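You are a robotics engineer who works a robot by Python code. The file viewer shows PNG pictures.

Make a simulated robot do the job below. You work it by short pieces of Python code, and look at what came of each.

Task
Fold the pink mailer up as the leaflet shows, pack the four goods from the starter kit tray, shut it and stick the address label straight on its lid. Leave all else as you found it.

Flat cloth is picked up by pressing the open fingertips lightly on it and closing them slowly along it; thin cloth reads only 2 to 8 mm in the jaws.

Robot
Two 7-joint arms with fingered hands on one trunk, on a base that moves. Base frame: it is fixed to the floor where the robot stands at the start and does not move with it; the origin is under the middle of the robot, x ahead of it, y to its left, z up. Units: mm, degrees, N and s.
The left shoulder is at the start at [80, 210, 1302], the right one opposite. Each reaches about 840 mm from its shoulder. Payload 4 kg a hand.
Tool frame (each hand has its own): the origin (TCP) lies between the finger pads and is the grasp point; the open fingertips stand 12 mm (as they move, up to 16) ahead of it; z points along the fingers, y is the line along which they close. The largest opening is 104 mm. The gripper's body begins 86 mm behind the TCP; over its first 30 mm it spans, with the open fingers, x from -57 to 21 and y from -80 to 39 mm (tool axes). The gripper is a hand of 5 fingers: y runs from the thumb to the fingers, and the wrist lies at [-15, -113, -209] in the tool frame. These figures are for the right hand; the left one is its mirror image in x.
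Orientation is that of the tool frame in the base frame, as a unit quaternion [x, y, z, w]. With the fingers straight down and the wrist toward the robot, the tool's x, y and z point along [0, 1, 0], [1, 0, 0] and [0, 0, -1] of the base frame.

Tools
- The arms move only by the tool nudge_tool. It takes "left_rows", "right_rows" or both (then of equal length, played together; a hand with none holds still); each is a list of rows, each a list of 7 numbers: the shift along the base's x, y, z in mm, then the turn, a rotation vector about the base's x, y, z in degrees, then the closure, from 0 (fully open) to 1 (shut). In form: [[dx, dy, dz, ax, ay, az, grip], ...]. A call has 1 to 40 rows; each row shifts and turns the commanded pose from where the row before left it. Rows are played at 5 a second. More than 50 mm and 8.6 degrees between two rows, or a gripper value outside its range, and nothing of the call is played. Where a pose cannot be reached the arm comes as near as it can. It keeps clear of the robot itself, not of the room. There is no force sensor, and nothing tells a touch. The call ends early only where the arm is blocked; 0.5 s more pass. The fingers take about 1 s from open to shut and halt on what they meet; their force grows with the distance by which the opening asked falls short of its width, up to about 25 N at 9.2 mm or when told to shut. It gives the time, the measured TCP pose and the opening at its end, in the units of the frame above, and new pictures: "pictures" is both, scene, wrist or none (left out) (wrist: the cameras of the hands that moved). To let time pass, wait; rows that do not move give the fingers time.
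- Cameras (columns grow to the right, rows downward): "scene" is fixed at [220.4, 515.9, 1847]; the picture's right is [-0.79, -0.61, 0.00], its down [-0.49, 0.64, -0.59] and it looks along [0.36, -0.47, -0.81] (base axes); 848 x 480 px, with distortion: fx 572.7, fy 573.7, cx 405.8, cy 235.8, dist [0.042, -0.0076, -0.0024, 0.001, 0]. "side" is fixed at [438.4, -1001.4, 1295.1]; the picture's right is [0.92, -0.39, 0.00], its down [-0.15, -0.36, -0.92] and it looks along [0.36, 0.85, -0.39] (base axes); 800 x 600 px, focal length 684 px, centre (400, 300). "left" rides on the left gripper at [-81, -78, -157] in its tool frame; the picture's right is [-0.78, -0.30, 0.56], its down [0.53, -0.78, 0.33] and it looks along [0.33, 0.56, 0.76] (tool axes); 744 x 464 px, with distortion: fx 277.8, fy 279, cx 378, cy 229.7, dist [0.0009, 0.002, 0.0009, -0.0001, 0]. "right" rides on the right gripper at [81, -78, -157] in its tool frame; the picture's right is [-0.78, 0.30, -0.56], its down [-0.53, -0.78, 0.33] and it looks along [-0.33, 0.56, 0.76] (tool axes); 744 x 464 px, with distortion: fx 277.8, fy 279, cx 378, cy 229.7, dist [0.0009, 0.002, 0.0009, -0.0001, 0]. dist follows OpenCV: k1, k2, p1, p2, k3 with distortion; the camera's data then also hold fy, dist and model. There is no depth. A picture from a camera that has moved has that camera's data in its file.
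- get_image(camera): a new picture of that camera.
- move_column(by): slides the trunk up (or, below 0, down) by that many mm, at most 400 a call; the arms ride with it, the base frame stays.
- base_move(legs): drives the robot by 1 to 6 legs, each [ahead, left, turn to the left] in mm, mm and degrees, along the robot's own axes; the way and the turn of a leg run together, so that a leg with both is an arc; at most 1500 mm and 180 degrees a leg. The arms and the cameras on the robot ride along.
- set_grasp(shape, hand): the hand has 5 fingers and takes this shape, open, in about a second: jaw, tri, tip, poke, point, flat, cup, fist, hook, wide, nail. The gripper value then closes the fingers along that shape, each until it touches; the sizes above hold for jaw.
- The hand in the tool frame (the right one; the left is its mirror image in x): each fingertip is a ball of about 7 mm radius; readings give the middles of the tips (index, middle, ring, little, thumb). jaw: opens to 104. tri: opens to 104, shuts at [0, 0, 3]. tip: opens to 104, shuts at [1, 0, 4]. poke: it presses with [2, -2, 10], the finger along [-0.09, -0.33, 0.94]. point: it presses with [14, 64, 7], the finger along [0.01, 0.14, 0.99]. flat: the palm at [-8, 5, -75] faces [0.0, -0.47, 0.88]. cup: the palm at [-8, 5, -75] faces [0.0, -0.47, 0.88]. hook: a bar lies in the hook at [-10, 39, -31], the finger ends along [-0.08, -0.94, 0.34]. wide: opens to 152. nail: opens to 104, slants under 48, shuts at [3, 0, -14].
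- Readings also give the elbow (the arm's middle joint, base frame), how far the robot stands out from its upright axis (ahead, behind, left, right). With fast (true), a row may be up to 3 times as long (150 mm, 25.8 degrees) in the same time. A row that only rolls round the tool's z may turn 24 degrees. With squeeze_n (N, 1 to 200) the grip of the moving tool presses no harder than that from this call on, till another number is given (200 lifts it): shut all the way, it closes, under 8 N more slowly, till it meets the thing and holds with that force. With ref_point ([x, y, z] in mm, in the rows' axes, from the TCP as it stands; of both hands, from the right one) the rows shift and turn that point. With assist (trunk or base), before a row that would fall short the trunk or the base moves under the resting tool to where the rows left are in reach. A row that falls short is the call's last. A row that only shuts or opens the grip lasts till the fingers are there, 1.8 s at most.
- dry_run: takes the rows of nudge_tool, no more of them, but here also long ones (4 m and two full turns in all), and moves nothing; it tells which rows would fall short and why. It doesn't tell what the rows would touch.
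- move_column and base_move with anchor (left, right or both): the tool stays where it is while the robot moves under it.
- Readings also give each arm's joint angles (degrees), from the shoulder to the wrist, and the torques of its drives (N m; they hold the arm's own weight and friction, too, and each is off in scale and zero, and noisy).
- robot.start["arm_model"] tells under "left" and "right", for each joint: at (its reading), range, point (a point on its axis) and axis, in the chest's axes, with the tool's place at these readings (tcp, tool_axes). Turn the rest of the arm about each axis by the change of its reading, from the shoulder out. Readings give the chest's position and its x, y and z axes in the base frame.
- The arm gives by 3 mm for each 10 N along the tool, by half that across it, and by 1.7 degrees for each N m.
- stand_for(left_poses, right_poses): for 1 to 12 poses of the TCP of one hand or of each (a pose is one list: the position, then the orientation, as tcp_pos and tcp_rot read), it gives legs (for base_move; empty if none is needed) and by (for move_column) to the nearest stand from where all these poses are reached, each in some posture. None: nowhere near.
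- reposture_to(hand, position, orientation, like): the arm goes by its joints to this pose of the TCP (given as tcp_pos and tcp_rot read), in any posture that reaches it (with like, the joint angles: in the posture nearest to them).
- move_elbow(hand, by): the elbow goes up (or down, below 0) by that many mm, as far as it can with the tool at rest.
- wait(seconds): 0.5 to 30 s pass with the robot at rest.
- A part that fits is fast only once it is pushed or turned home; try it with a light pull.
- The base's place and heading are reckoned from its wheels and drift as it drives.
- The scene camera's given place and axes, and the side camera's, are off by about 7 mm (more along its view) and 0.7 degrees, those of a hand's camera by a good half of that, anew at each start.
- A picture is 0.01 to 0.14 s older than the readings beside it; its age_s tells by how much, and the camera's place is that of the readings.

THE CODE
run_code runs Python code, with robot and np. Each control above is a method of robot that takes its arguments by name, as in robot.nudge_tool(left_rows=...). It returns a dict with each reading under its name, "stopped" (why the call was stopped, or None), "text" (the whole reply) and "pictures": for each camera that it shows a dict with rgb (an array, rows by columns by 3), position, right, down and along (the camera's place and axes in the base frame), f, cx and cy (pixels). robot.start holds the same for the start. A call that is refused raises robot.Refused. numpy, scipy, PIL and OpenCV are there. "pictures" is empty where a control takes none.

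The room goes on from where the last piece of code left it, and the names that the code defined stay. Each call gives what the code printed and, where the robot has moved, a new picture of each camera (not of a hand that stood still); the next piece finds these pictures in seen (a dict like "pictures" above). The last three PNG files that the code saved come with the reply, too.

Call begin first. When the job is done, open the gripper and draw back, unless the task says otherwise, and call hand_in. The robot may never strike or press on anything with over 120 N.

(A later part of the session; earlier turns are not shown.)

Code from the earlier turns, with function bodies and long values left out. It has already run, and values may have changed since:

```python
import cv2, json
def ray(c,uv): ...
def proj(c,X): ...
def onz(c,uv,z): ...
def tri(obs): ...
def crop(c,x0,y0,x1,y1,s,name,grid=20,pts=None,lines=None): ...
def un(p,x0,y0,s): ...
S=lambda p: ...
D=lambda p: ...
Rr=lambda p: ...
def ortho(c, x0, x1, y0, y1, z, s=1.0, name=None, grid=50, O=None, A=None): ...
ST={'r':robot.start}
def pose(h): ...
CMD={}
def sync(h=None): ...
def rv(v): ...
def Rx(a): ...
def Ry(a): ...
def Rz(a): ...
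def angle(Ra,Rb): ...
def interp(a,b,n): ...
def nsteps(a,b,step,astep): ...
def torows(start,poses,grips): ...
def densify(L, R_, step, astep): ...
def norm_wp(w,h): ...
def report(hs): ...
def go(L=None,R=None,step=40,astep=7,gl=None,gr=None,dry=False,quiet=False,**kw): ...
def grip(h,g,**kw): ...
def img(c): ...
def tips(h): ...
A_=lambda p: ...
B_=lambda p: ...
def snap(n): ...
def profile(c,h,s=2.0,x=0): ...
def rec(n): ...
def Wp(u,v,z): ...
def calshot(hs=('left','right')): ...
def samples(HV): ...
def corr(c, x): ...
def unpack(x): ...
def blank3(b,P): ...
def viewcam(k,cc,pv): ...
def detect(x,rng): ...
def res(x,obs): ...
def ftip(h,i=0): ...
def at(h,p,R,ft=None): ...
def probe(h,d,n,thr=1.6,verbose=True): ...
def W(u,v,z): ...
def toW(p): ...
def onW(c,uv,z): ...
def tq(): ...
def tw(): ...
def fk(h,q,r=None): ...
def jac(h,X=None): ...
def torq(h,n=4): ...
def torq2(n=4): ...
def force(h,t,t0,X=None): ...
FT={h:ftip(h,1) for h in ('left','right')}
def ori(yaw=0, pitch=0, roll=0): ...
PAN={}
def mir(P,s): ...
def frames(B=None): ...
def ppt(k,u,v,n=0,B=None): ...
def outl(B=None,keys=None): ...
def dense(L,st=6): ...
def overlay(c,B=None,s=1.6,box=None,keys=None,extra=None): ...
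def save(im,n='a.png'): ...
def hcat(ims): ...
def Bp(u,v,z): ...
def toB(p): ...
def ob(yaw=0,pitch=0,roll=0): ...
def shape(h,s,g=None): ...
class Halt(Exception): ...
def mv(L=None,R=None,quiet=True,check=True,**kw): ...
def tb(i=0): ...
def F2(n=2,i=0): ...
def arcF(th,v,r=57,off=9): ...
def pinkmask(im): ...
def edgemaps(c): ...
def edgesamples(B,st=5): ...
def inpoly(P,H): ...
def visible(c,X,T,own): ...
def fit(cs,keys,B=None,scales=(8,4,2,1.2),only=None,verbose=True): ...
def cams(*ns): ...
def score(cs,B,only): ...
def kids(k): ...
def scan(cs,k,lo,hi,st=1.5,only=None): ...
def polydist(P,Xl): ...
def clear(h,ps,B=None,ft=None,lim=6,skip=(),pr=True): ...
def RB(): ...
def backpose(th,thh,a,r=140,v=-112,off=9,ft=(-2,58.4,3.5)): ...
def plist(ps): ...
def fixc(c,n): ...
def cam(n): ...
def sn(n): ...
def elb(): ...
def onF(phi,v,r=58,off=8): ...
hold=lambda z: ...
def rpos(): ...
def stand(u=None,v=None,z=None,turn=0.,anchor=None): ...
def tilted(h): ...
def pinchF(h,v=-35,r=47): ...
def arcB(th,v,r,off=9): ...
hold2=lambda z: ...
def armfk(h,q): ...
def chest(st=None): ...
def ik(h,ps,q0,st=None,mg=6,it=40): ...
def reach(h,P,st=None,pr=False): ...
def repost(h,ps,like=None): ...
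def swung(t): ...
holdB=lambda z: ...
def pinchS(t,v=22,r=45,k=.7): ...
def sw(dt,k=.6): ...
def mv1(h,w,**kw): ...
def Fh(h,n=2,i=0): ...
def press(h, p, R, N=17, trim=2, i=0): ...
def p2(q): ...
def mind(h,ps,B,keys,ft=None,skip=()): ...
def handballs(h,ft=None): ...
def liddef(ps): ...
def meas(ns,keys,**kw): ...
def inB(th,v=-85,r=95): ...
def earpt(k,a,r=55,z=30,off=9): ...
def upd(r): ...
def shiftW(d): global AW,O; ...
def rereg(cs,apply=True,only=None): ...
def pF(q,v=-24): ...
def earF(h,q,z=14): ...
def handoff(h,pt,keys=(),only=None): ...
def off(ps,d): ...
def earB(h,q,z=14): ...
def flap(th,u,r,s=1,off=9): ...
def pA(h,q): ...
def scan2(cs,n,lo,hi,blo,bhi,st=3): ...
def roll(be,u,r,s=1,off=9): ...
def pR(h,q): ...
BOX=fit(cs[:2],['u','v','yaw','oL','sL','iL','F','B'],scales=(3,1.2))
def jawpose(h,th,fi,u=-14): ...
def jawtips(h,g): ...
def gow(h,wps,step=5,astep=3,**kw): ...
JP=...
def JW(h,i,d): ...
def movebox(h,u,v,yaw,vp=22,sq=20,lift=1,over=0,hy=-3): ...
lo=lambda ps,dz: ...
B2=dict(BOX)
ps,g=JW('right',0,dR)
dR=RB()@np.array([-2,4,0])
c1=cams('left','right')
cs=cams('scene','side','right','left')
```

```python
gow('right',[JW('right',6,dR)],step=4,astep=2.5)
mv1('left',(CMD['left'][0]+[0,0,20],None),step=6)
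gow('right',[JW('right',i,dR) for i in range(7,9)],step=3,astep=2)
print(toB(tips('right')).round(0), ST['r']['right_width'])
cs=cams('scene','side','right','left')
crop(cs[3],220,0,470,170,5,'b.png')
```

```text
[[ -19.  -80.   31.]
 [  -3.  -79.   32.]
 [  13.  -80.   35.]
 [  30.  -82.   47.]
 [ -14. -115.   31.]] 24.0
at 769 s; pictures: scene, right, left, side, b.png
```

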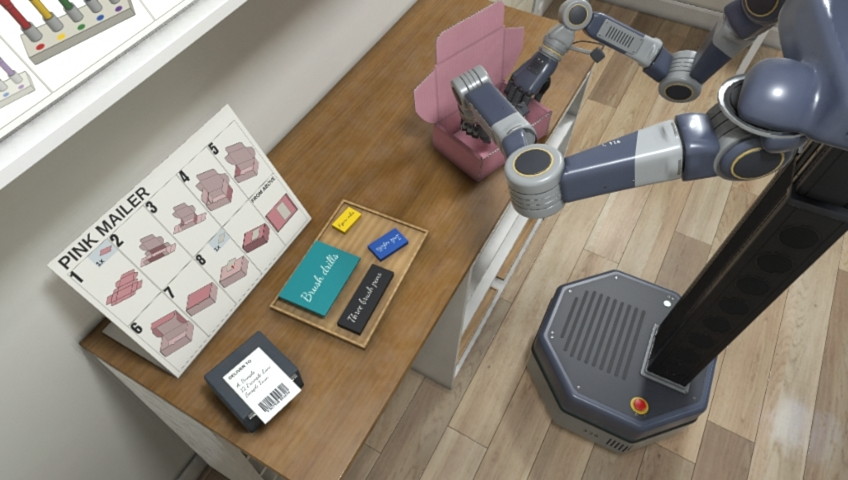

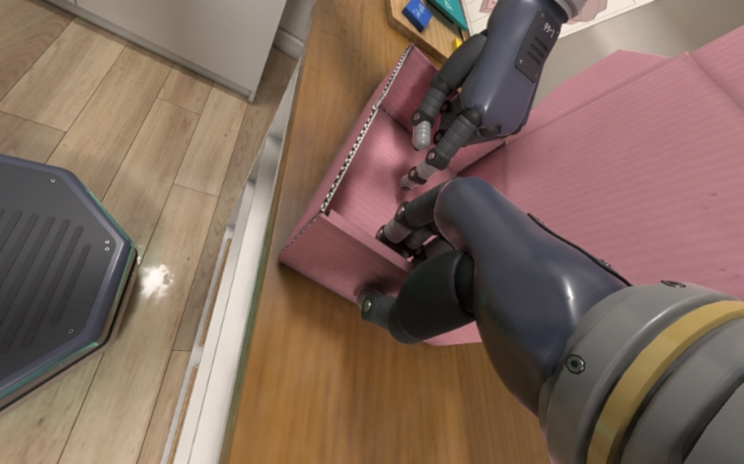

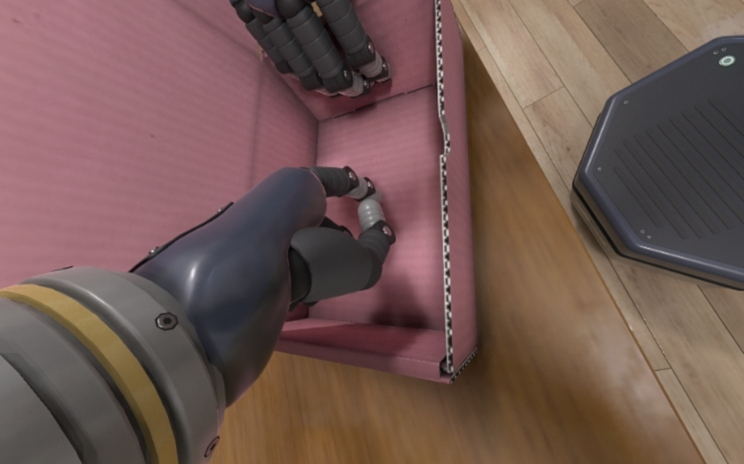

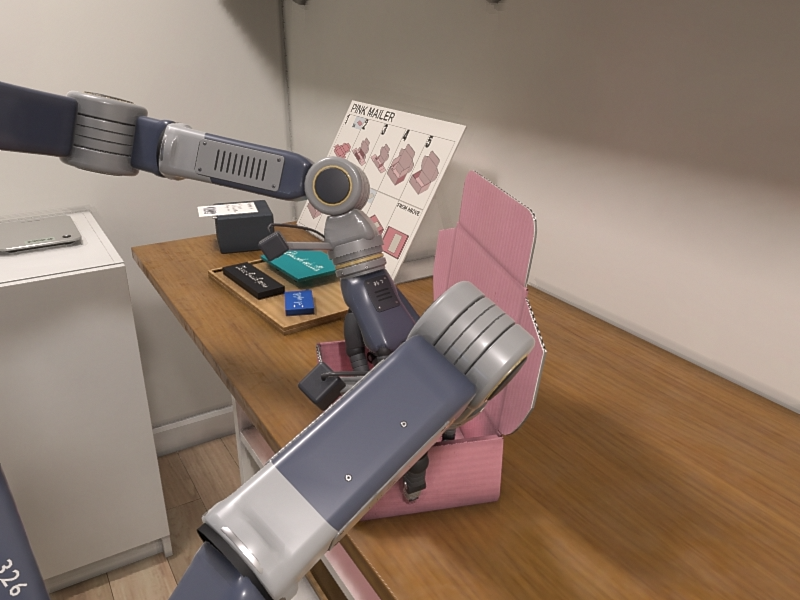

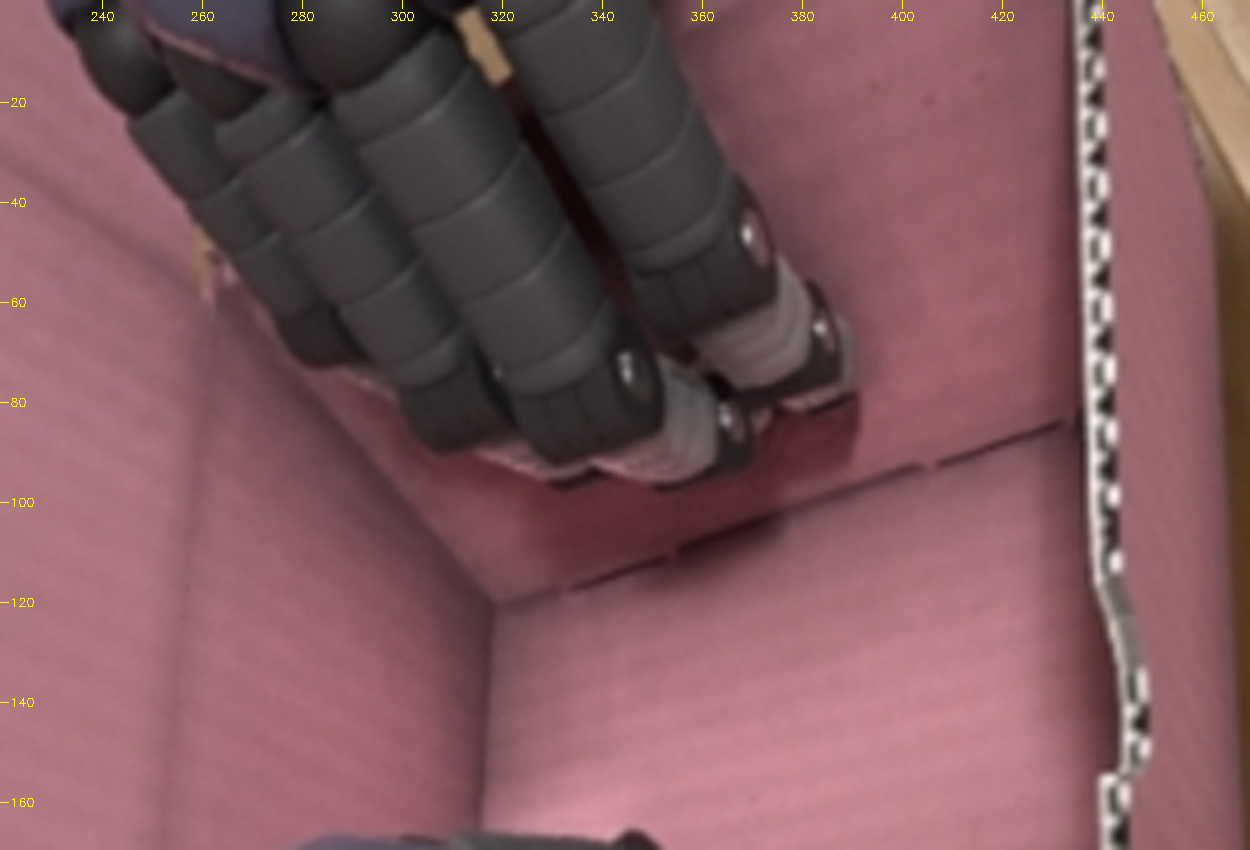

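```python
p9,_=JW('right',9,dR)
gow('right',[((CMD['right'][0]+RB()@np.array([0,-2,-1]),CMD['right'][1]),.9)],step=2)
grip('right',1.0,squeeze_n=20)
robot.wait(seconds=.5)
print(toB(tips('right')).round(0), ST['r']['right_width'])
c1=cam('left')
grip('right',0.7);robot.wait(seconds=.5)
c2=cam('left')
save(hcat([cv2.resize(c['rgb'][20:150,270:460],None,fx=4,fy=4,interpolation=cv2.INTER_CUBIC) for c in (c1,c2)]),'b.png')
```

```text
right width 23.3 [[4.5, 19.1, 2.8], [-10.7, 18.9, 2.4], [-26.7, 18.6, -1.0], [-43.6, 17.7, -12.5], [0.8, -14.0, 1.7]]
[[ -18.  -81.   33.]
 [  -3.  -81.   33.]
 [  13.  -81.   37.]
 [  30.  -82.   48.]
 [ -15. -114.   32.]] 23.3
right width 32.0 [[5.1, 23.0, 4.1], [-10.4, 23.5, 2.5], [-27.9, 22.3, -1.7], [-43.9, 22.3, -12.2], [-0.2, -18.0, 2.5]]
at 772 s; pictures: scene, right, side, b.png
```

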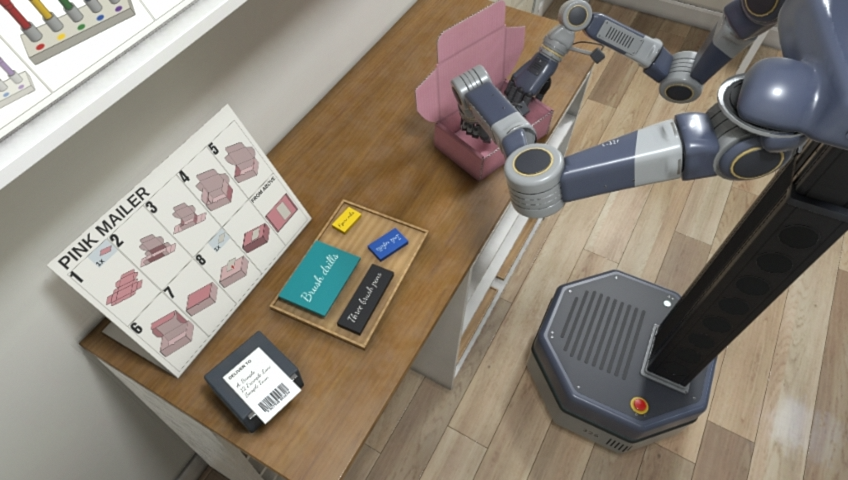

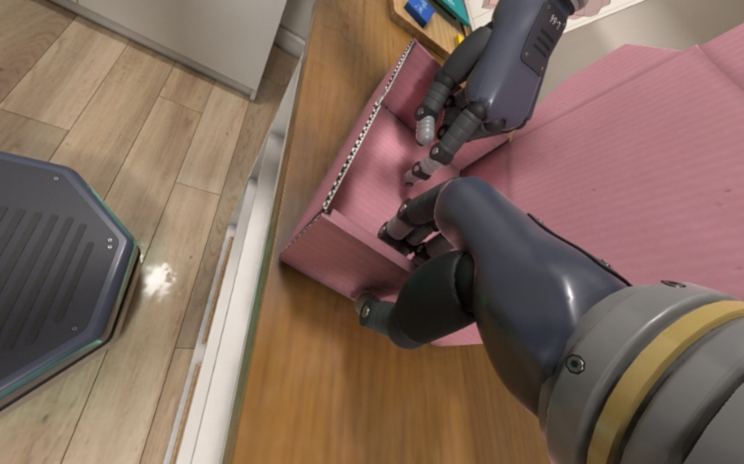

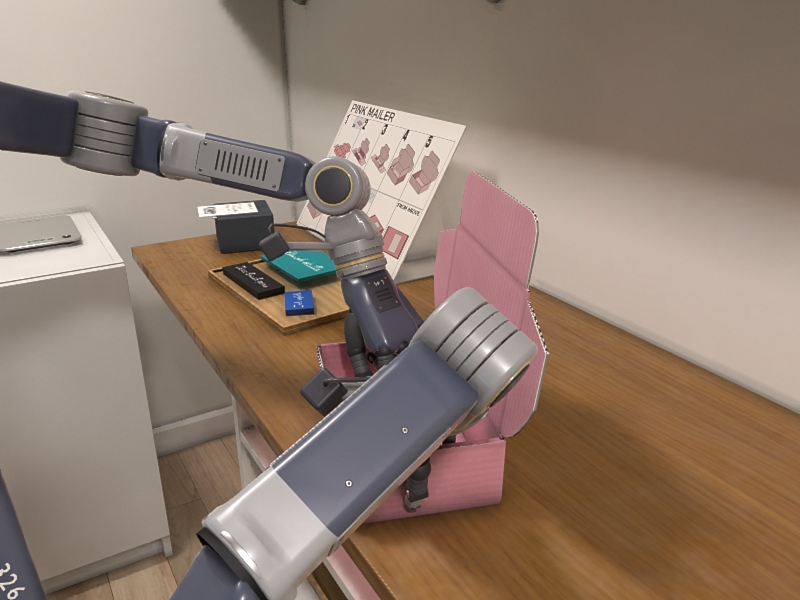

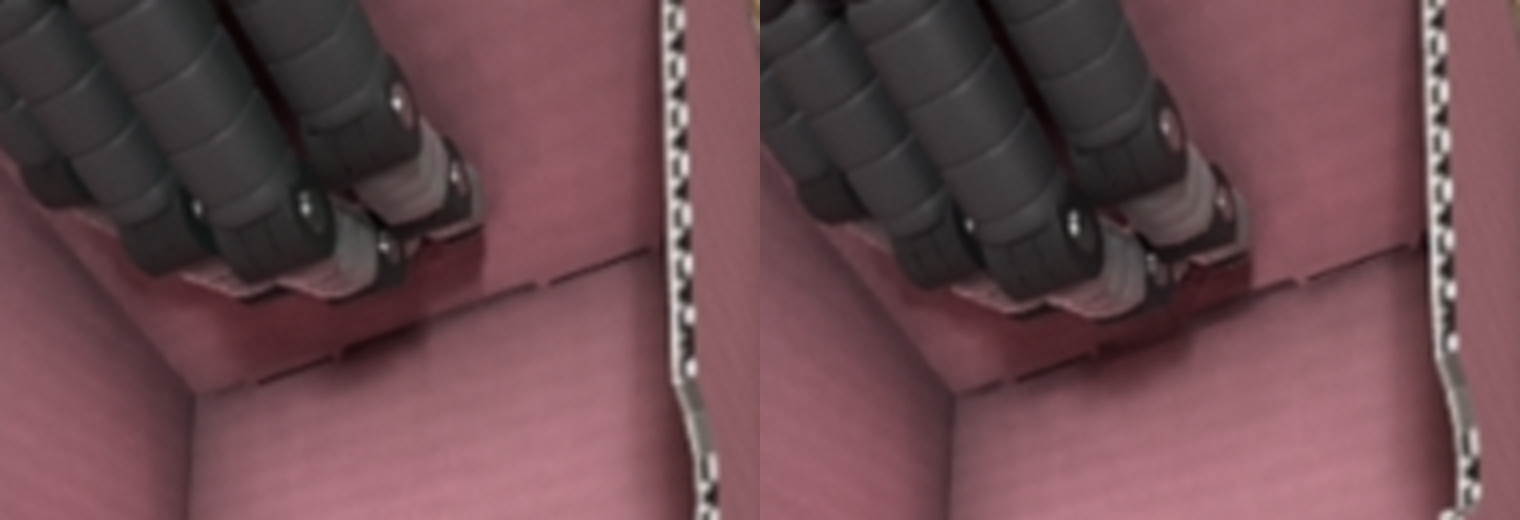

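```python
print(toB(tips('right')).round(0), toB(CMD['right'][0]), toB(pose('right')[0]))
grip('right',0.6)
print(toB(tips('right')).round(0), toB(CMD['right'][0]), toB(pose('right')[0]))
cs=cams('scene','side','right','left')
B2=fit(cs[:2],['u','v','yaw','lid'],only=['base','F','B','lid','tuck','wL','wR','oL','sL'],scales=(4,2,1.2))
B3=fit(cs[3:],['u','v','yaw','z','pitch','roll','oR','sR'],B={**B2,'oR':90,'sR':78,'iR':90},scales=(6,4,2,1.2))
save(overlay(cs[3],B3,s=3,box=(220,0,520,400)),'a.png')
elb()
```

```text
[[ -19.  -80.   26.]
 [  -4.  -79.   28.]
 [  14.  -81.   32.]
 [  30.  -81.   43.]
 [ -14. -121.   26.]] [ -16.  -103.6   27.8] [ -14.1 -103.1   29.4]
right width 42.7 [[6.0, 28.0, 4.2], [-10.9, 28.4, 4.2], [-27.8, 28.2, 0.0], [-43.1, 30.5, -12.6], [-0.1, -28.4, 3.5]]
[[ -21.  -74.   26.]
 [  -4.  -74.   26.]
 [  13.  -74.   31.]
 [  28.  -72.   43.]
 [ -15. -130.   25.]] [ -16.  -103.6   27.8] [ -15.1 -102.2   29.4]
{'u': -61.0, 'v': -5.1, 'yaw': -19.9, 'lid': -7.8} med 0.87 [373, 202]
{'u': -66.6, 'v': -2.7, 'yaw': -19.8, 'z': -4.2, 'pitch': 0.6, 'roll': -1.8, 'oR': 89.1, 'sR': 60.0} med 0.56 [288]
elbows W [-262.8  360.1  310.6] [-408.5 -278.6  119.5] q [ 24.  73. -94.  66.  94. -61. -46.] [ 36.  24. -43.  91.  50. -86. -54.]
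at 773 s; pictures: scene, right, side, a.png
```

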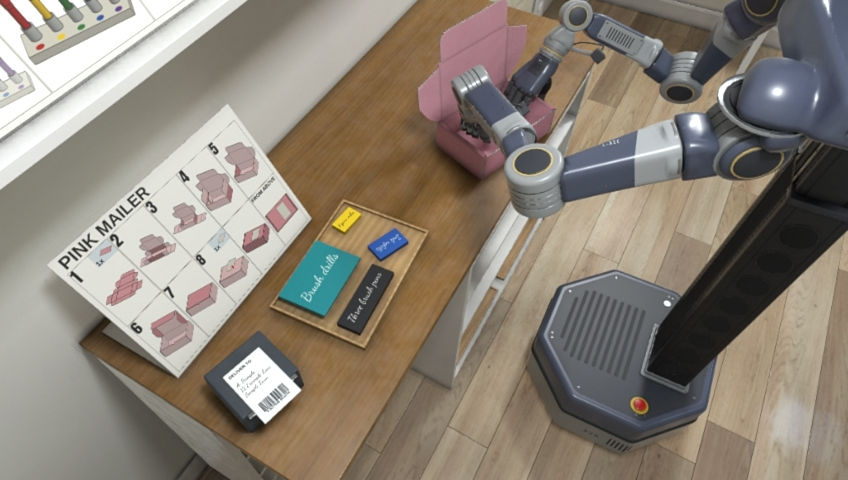

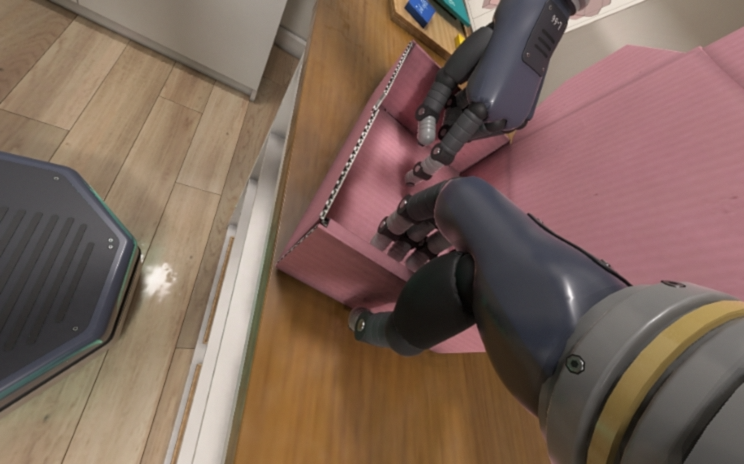

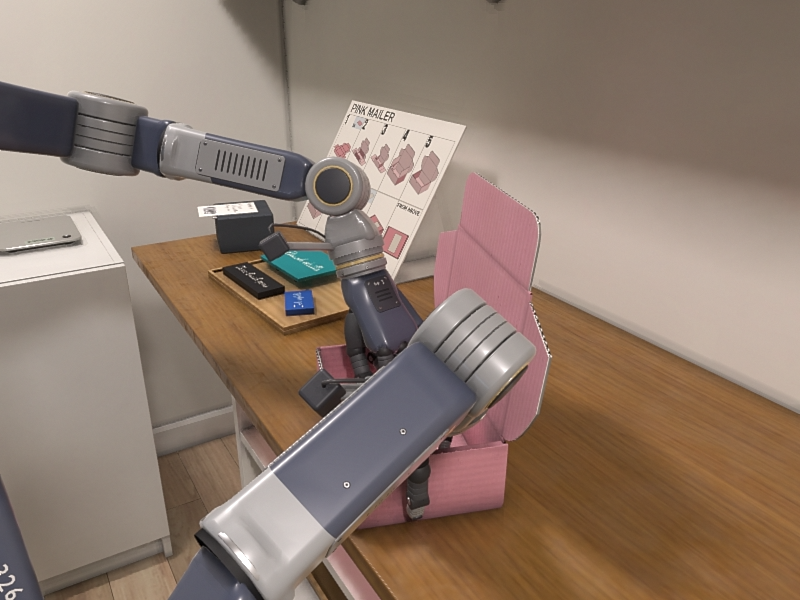

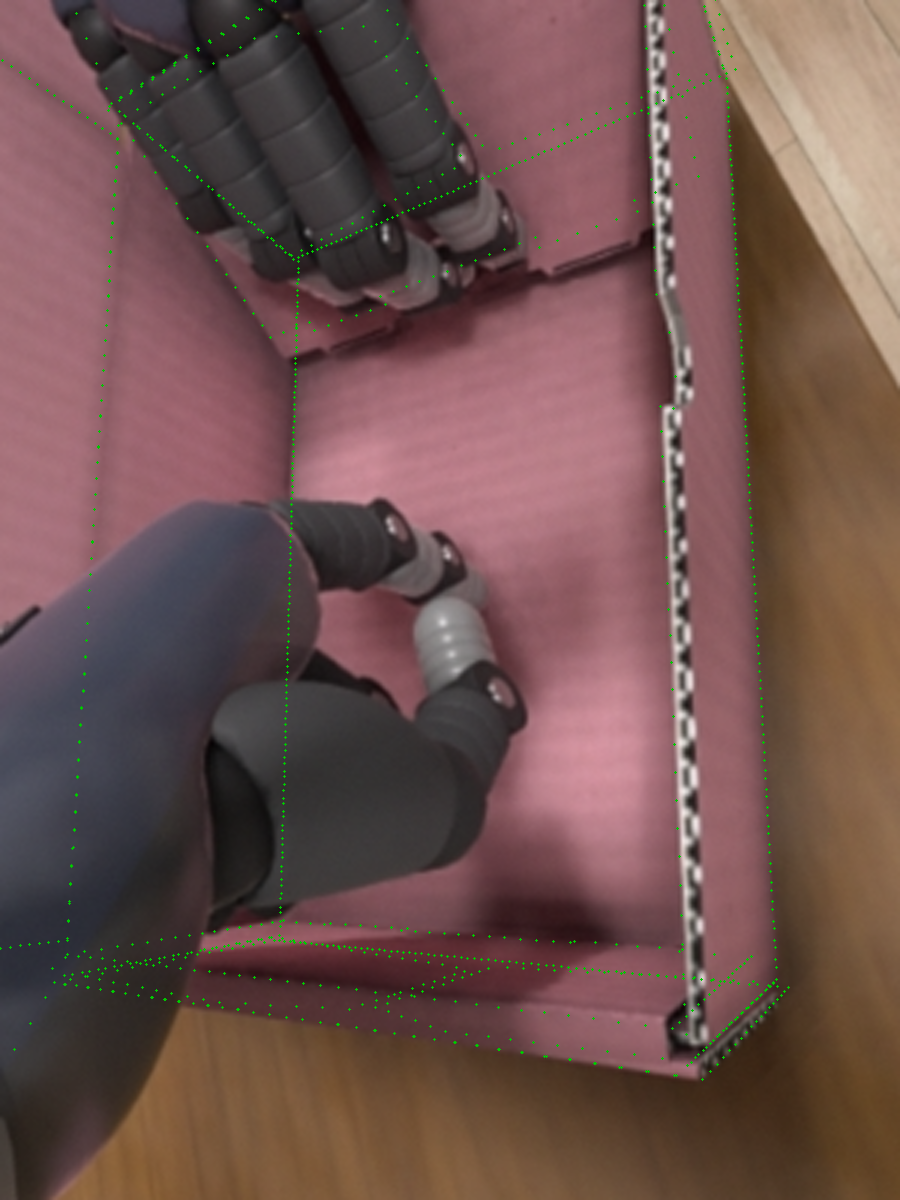

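```python
R9=ob(90,0)
p0=CMD['right'][0]+RB()@np.array([0,-2,-10])
gow('right',[((p0,R9),.6)],step=3,astep=2)
print(toB(tips('right')).round(0))
gow('right',[((p0+[0,0,1],R9),.75),((p0+[0,0,3],R9),.85),((p0+[0,0,4],R9),1)],step=1,squeeze_n=200)
robot.wait(seconds=.6);upd(robot.wait(seconds=.5))
print(toB(tips('right')).round(0), ST['r']['right_width'],toB(CMD['right'][0]), toB(pose('right')[0]))
cs=cams('scene','side','right','left')
crop(cs[3],220,0,470,170,5,'b.png')
```

```text
[[ -19.  -78.   15.]
 [  -2.  -77.   15.]
 [  15.  -77.   19.]
 [  30.  -75.   32.]
 [ -12. -134.   15.]]
[[ -23.  -94.   20.]
 [  -4.  -94.   20.]
 [  12.  -93.   24.]
 [  27.  -95.   35.]
 [ -16. -114.   23.]] 12.3 [ -16.  -105.6   21.8] [ -15.4 -106.    22.6]
at 777 s; pictures: scene, right, side, b.png
```

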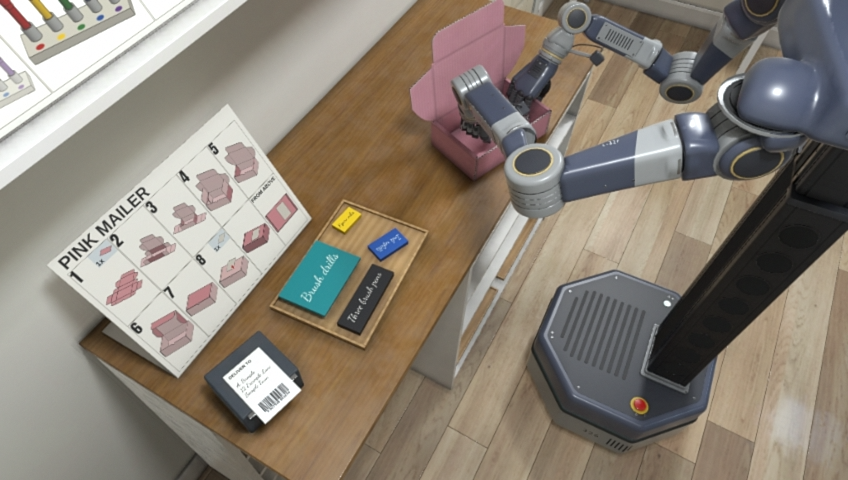

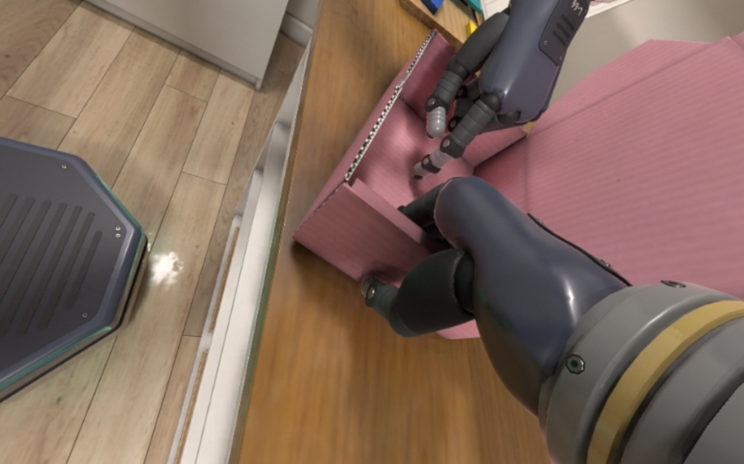

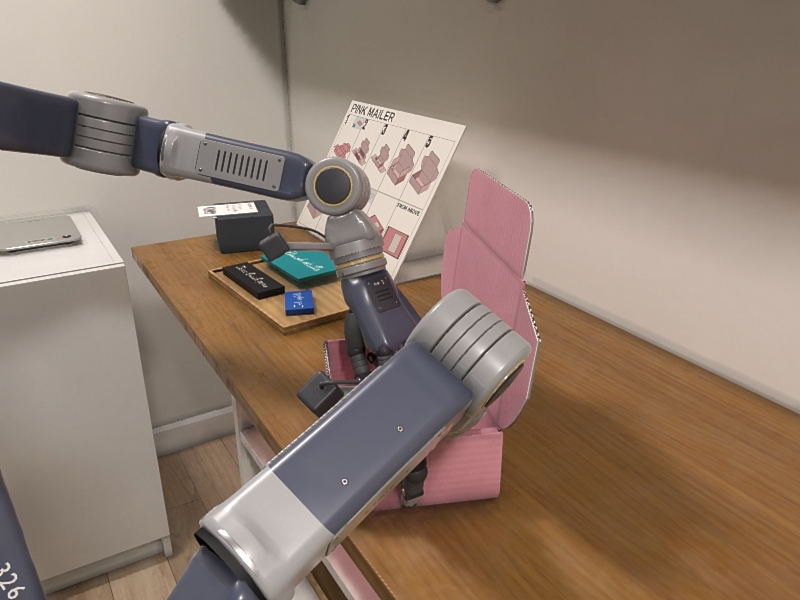

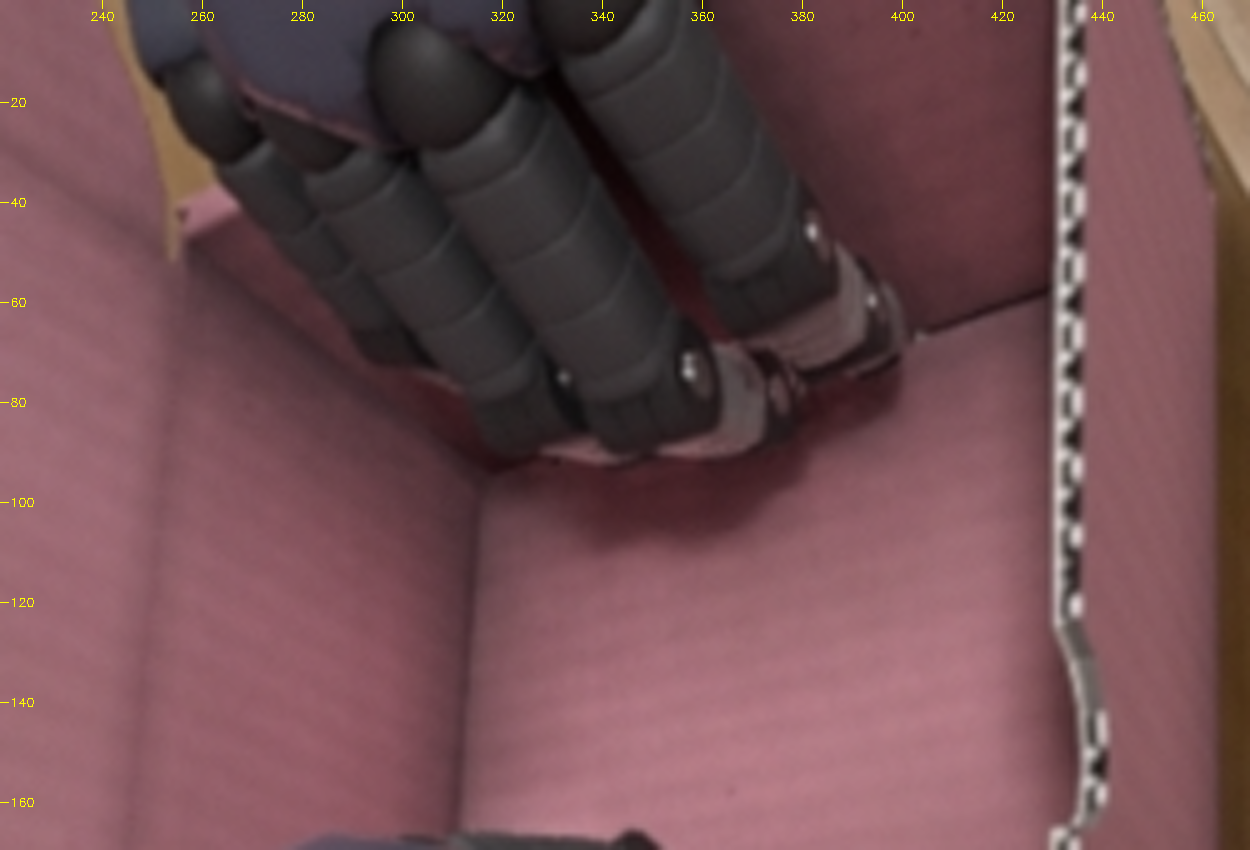

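```python
mv1('right',(CMD['right'][0]-[0,0,5],None),step=2)
print(ST['r']['right_width'])
grip('right',0.72);robot.wait(seconds=.5)
grip('right',0.55)
mv1('right',(CMD['right'][0]+[0,0,100],None),step=15)
cs=cams('scene','side','right','left')
crop(cs[3],220,0,470,170,5,'b.png')
BOX.update(oR=90,sR=90,iR=90,eFR=90,eBR=90)
B2=fit(cs[:3],['u','v','yaw','lid'],scales=(6,4,2,1.2))
```

```text
10.5
right width 27.9 [[5.8, 20.8, 3.9], [-10.5, 21.1, 3.3], [-27.0, 22.3, -0.3], [-42.3, 23.8, -11.5], [-0.2, -21.4, 3.5]]
right width 44.3 [[6.7, 30.3, 3.7], [-11.7, 30.0, 3.8], [-26.9, 30.1, 0.3], [-42.3, 33.2, -12.3], [-0.1, -31.6, 2.7]]
{'u': -51.3, 'v': 0.4, 'yaw': -22.8, 'lid': -6.9} med 1.20 [516, 261, 342]
at 783 s; pictures: scene, right, side, b.png
```

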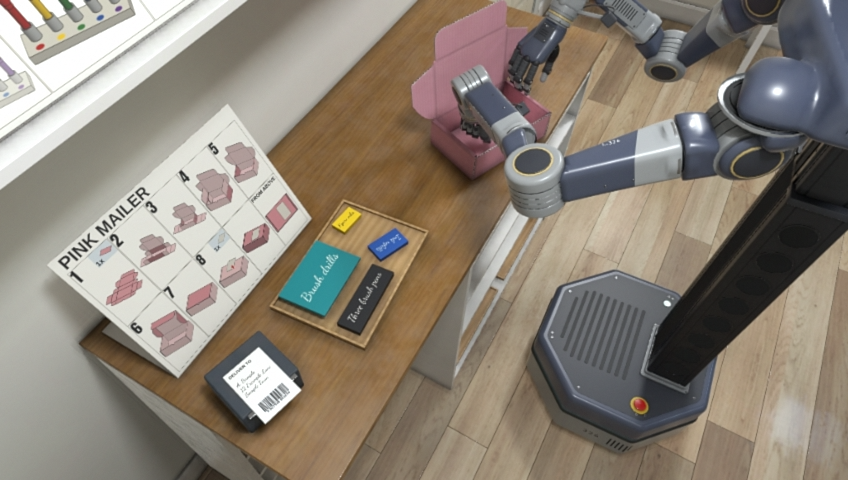

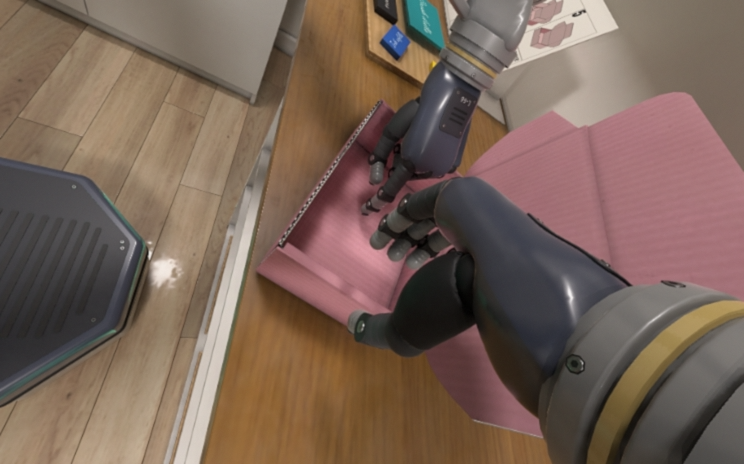

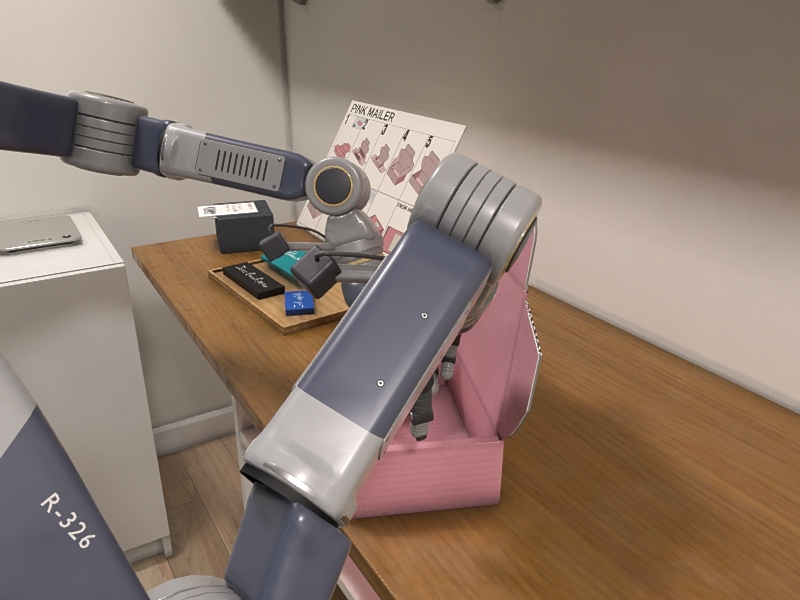

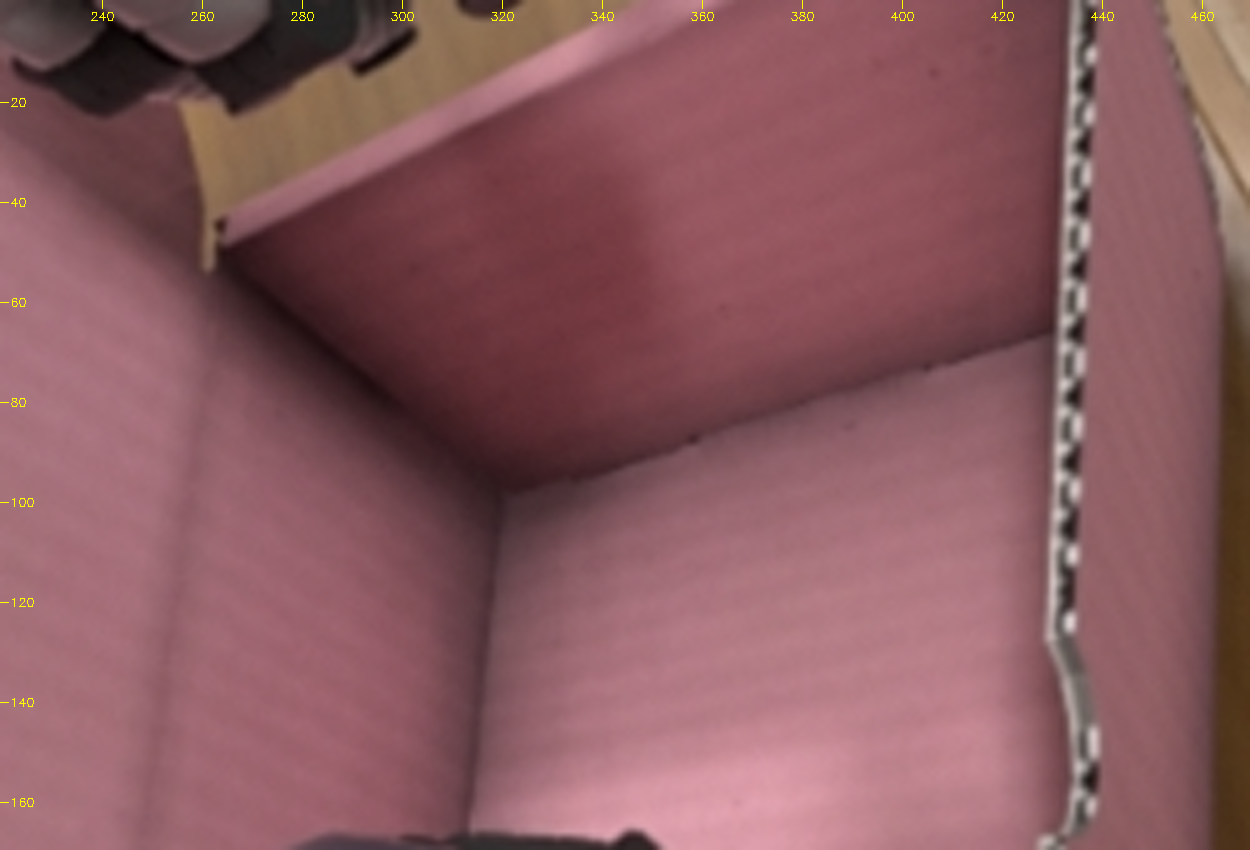

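```python
BOX.update(B2)
p,R=CMD['left']
mv1('left',[(p+[0,0,100],R),at('left',Bp(-110,120,200),ob(-25,10))],step=25,astep=6)
p,R=CMD['right']
mv1('right',[(p+[0,0,30],R),(Bp(-90,-260,190),ob(70,25))],step=25,astep=6)
elb()
cs=cams('scene','side','right','left')
B2=fit(cs,['u','v','yaw','lid','F','B','wL','wR','tuck'],scales=(6,4,2,1.2))
for k in ('lid','tuck','wR','F'): print(k,PAN[k][:3],PAN[k][3].tolist())
save(hcat([overlay(cs[0],B2,s=3,box=(400,0,620,220)),overlay(cs[1],B2,s=1.5,box=(250,150,700,600))]),'b.png')
save(np.vstack([overlay(cs[2],B2,s=1.4),overlay(cs[3],B2,s=1.4)]),'a.png')
```

```text
elbows W [-465.1  499.8  332.2] [-492.7 -227.5  100.9] q [ 76.  77. -86. 112.  93. -53. -19.] [  66.    7.  -17.  131.   74. -111.  -47.]
{'u': -54.2, 'v': 3.5, 'yaw': -23.0, 'lid': -12.7, 'F': 88.8, 'B': 92.3, 'wL': -3.3, 'wR': 3.5, 'tuck': 6.6} med 1.07 [495, 445, 580, 471]
lid ('B', (144, 0), (0, -1)) [[144, -104], [287, -104], [287, 104], [144, 104]]
tuck ('lid', (287, 0), (0, -1)) [[287.0, -99.5], [333.0, -99.5], [346.0, -94.0], [351.6, -81.0], [351.6, 81.0], [346.0, 94.0], [333.0, 99.5], [287.0, 99.5]]
wR ('lid', (0, -104), (-1, 0)) [[146.0, -104.0], [148.0, -116.0], [157.0, -131.0], [178.0, -149.0], [205.0, -165.9], [258.7, -165.9], [280.5, -104.0]]
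F ('base', (-72.5, 0), (0, 1)) [[-72.5, -112.0], [-144.4, -112.0], [-144.4, -10.0], [-137.0, -7.0], [-134.4, 0.0], [-137.0, 7.0], [-144.4, 10.0], [-144.4, 112.0], [-72.5, 112.0]]
at 788 s; pictures: scene, right, left, side, b.png, a.png
```

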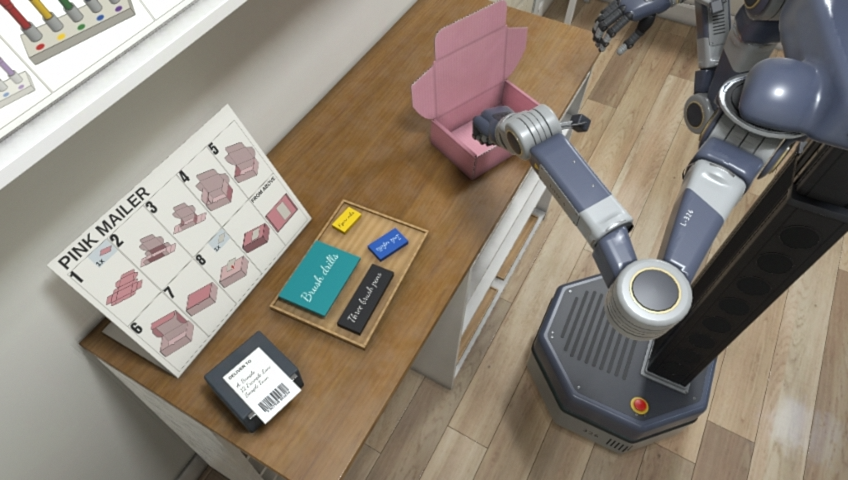

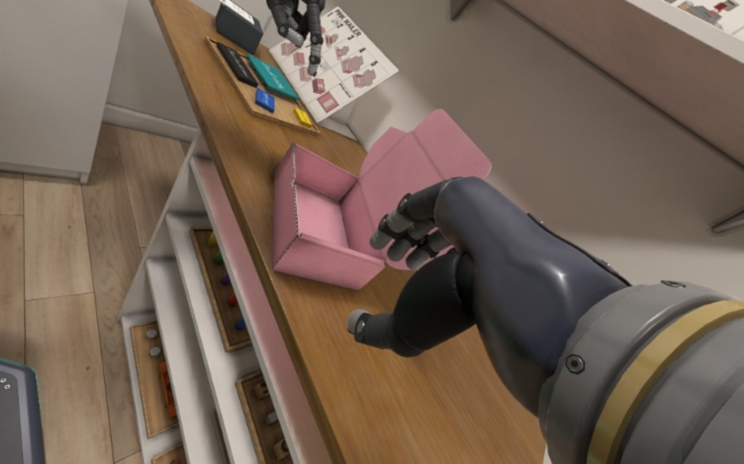

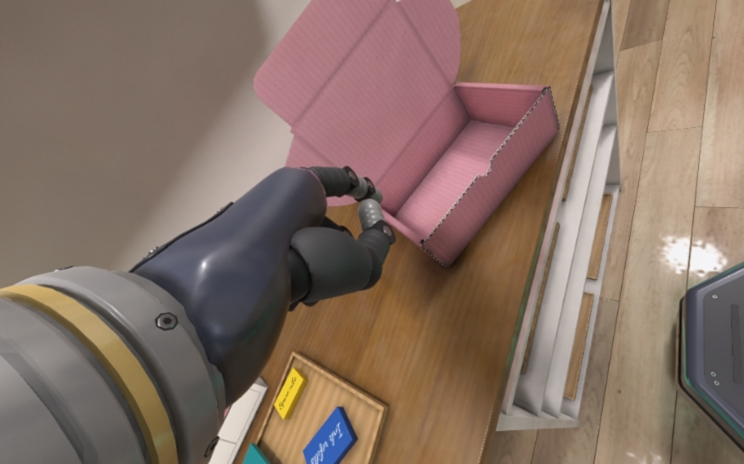

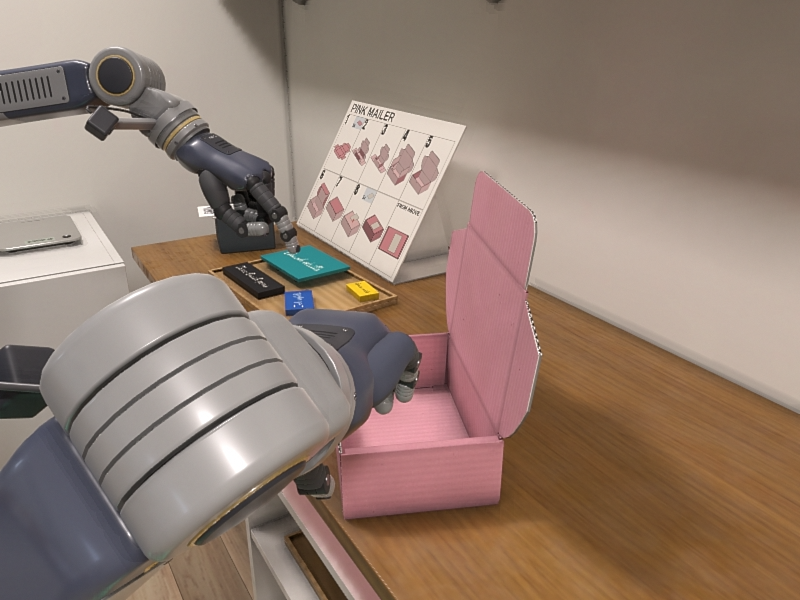

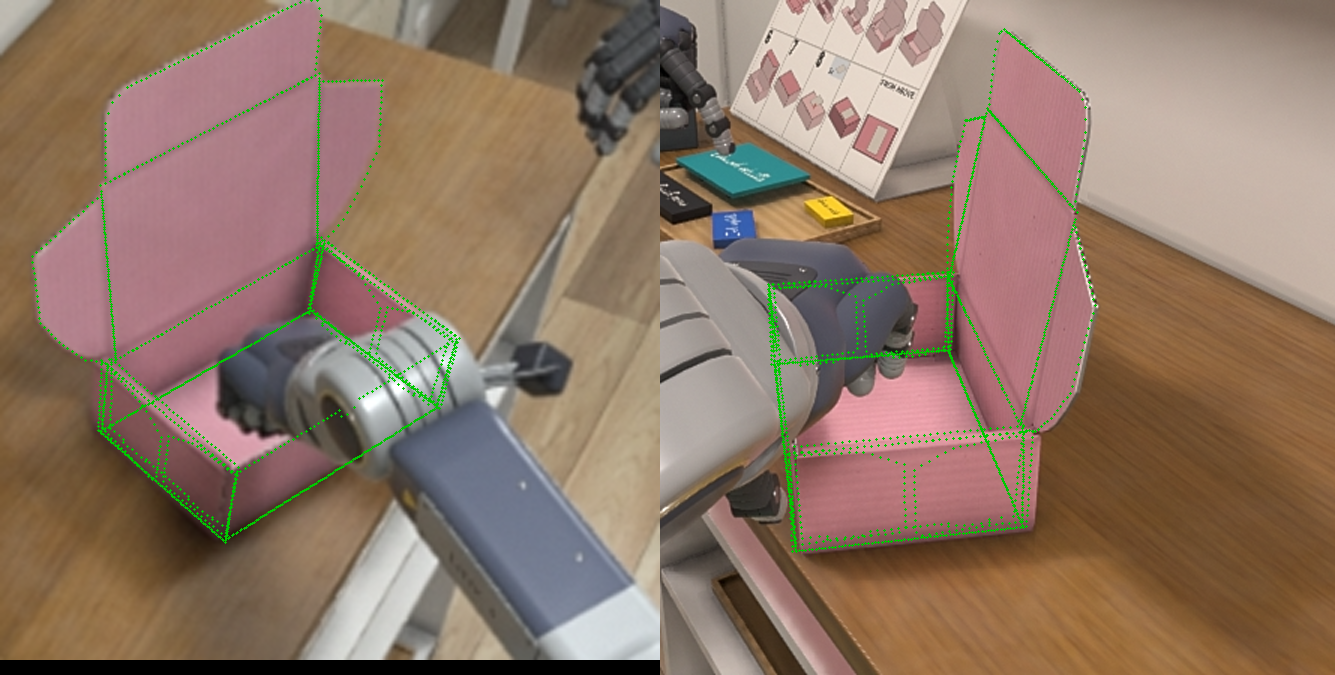

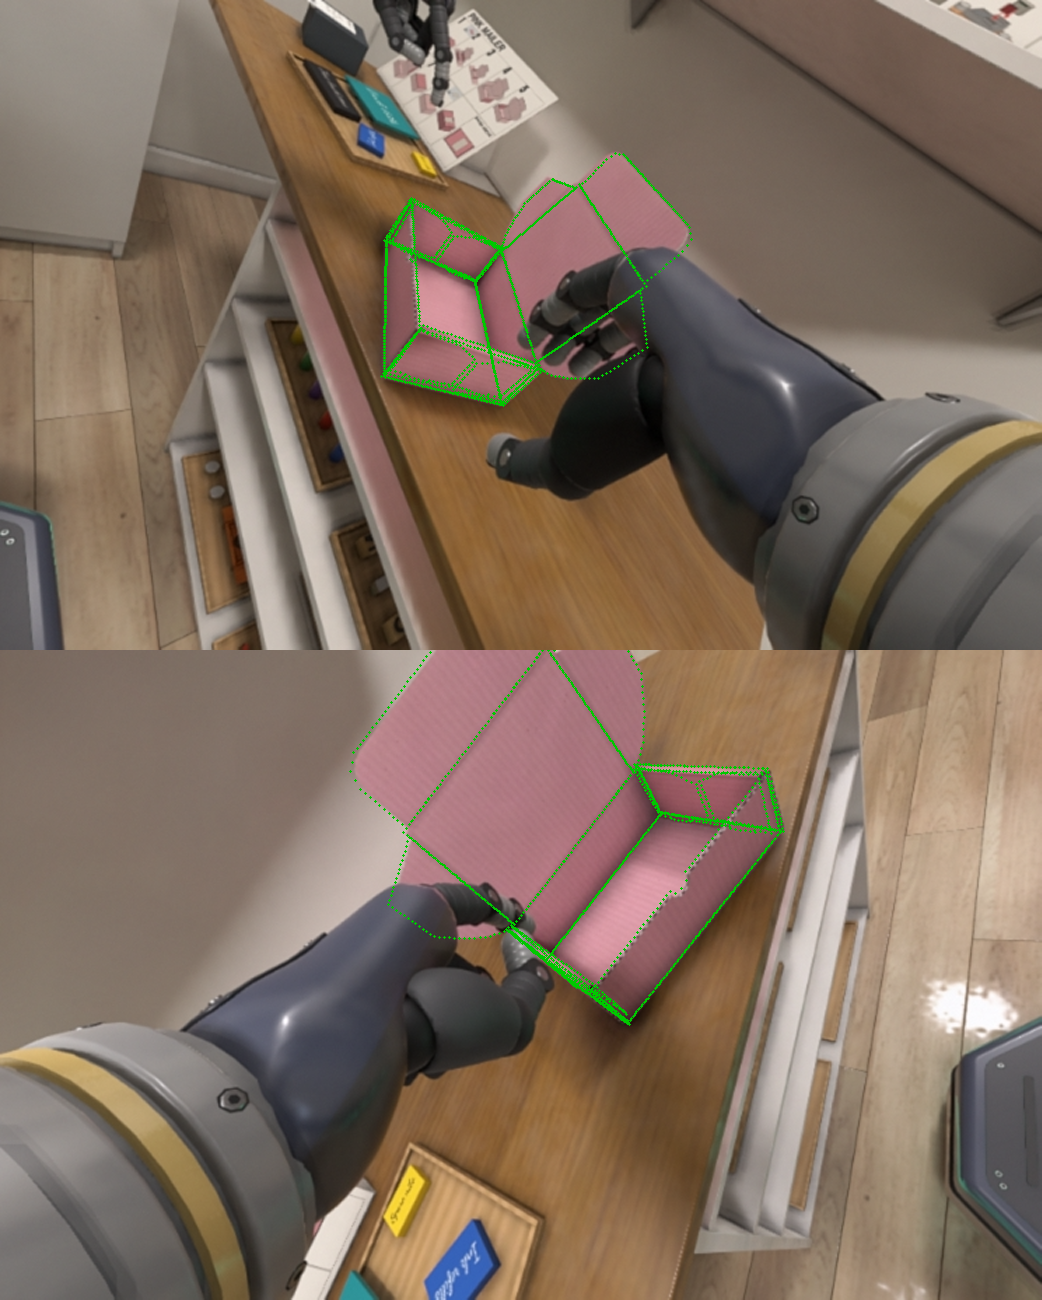

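```python
BOX.update(B2);BOX.update(fit(cs,['u','v','yaw','lid'],B={**BOX,'B':90,'F':89,'tuck':0,'wL':0,'wR':0},scales=(4,2,1.2)))
shape('left','jaw',0.55)
shape('right','point')
def lidpinch(h,vp=-20,B=None,pit=0):
    s=1 if h=='left' else -1
    return at(h,ppt('tuck',287+18,s*vp,-1,B=B),ob(-3*s,pit),(0,-4,0))
def wingp(h,th,x=229,r=46,off=8.5,yaw=85,pit=45,B=None):
    s=1 if h=='left' else -1;k='wL' if s>0 else 'wR'
    return at(h,ppt(k,x,s*(104+r),-off,B={**(B or BOX),k:th}),ob(-s*yaw,pit))
pl=lidpinch('left');print(toB(pl[0]),toW(pl[0]))
clear('left',pl);clear('left',pl,ft=jawtips('left',.97))
Bx={**BOX,'lid':-14}
for th,yaw,pit in ((-15,78,45),(0,78,45),(30,78,45),(60,80,45),(90,85,45),(115,90,45),(138,90,45)):
    ps=wingp('right',th,yaw=yaw,pit=pit,B=Bx);print(th,toB(ps[0]+ps[1]@FT['right']).round(),end=' ');clear('right',ps,{**Bx,'wR':max(th,0)},lim=10)
print(go(L=[(pl[0]+[0,0,80],pl[1]),pl],dry=True)[:300])
print(go(R=[wingp('right',th,yaw=yaw,pit=pit,B=Bx) for th,yaw,pit in ((-15,78,45),(0,78,45),(30,78,45),(60,80,45),(90,85,45),(115,90,45),(138,90,45))],dry=True)[:300])
```

```text
{'u': -54.3, 'v': 3.4, 'yaw': -23.4, 'lid': -8.3} med 1.12 [495, 447, 572, 463]
left jaw 47.2 [[-5.7, 31.9, 4.7], [11.0, 30.8, 4.2], [27.5, 31.6, 0.2], [42.9, 33.0, -13.2], [-0.1, -30.9, 3.4]]
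right point 0.0 [[13.5, 62.4, 0.2], [-10.6, -7.3, -58.1], [-25.1, -10.3, -62.9], [-36.9, -10.2, -67.7], [17.7, 31.2, -26.5]]
[100.8 -20.2 231.7] [ 30.3 -55.1 231.7]
left clear
left tuck/thumbD:-3 tuck/indexD:5 tuck/middleD:6
-15 [ 113. -146.  150.] right wR/indexM:3
0 [ 101. -150.  153.] right wR/indexD:-7
30 [  78. -148.  159.] right wR/indexD:0
60 [  59. -134.  164.] right wR/indexD:0
90 [  48. -112.  166.] right wR/indexD:0
115 [ 49. -92. 166.] right wR/indexD:0
138 [ 57. -76. 164.] right wR/indexD:0
every row is in reach
left fingertips at the last pose, as now bent (base frame): [[816.0, -474.0, 1067.0], [821.0, -458.0, 1067.0], [826.0, -443.0, 1071.0], [833.0, -428.0, 1083.0], [759.0, -450.0, 1069.0]]
every row is in reach
left fingertips at the last pose, as now bent (base frame): [[816.0, -474.0, 1067.0], [821.0, -458.0, 1067.0], [826.0, -443.0, 1071.0], [833.0, -428.0, 1083.0], [759.0, -450.0, 1069.0]]
every row is in reach
right fingertips at the last pose, as now bent (base frame): [[731.0, -501.0, 1007.0], [732.0, -595.0, 998.0], [745.0, -604.0, 999.0], [756.0, -610.0, 1002.0], [717.0, -541.0, 1003.0]]
every row is in reach
right fingertips at the last pose, as now bent (base frame): [[731.0, -501.0, 1007.0], [732.0, -595.0, 998.0], [745.0, -604.0, 999.0], [756.0, -610.0, 1002.0], [717.0, -541.0, 1003.0]]
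at 795 s; pictures: scene, right, left, side
```

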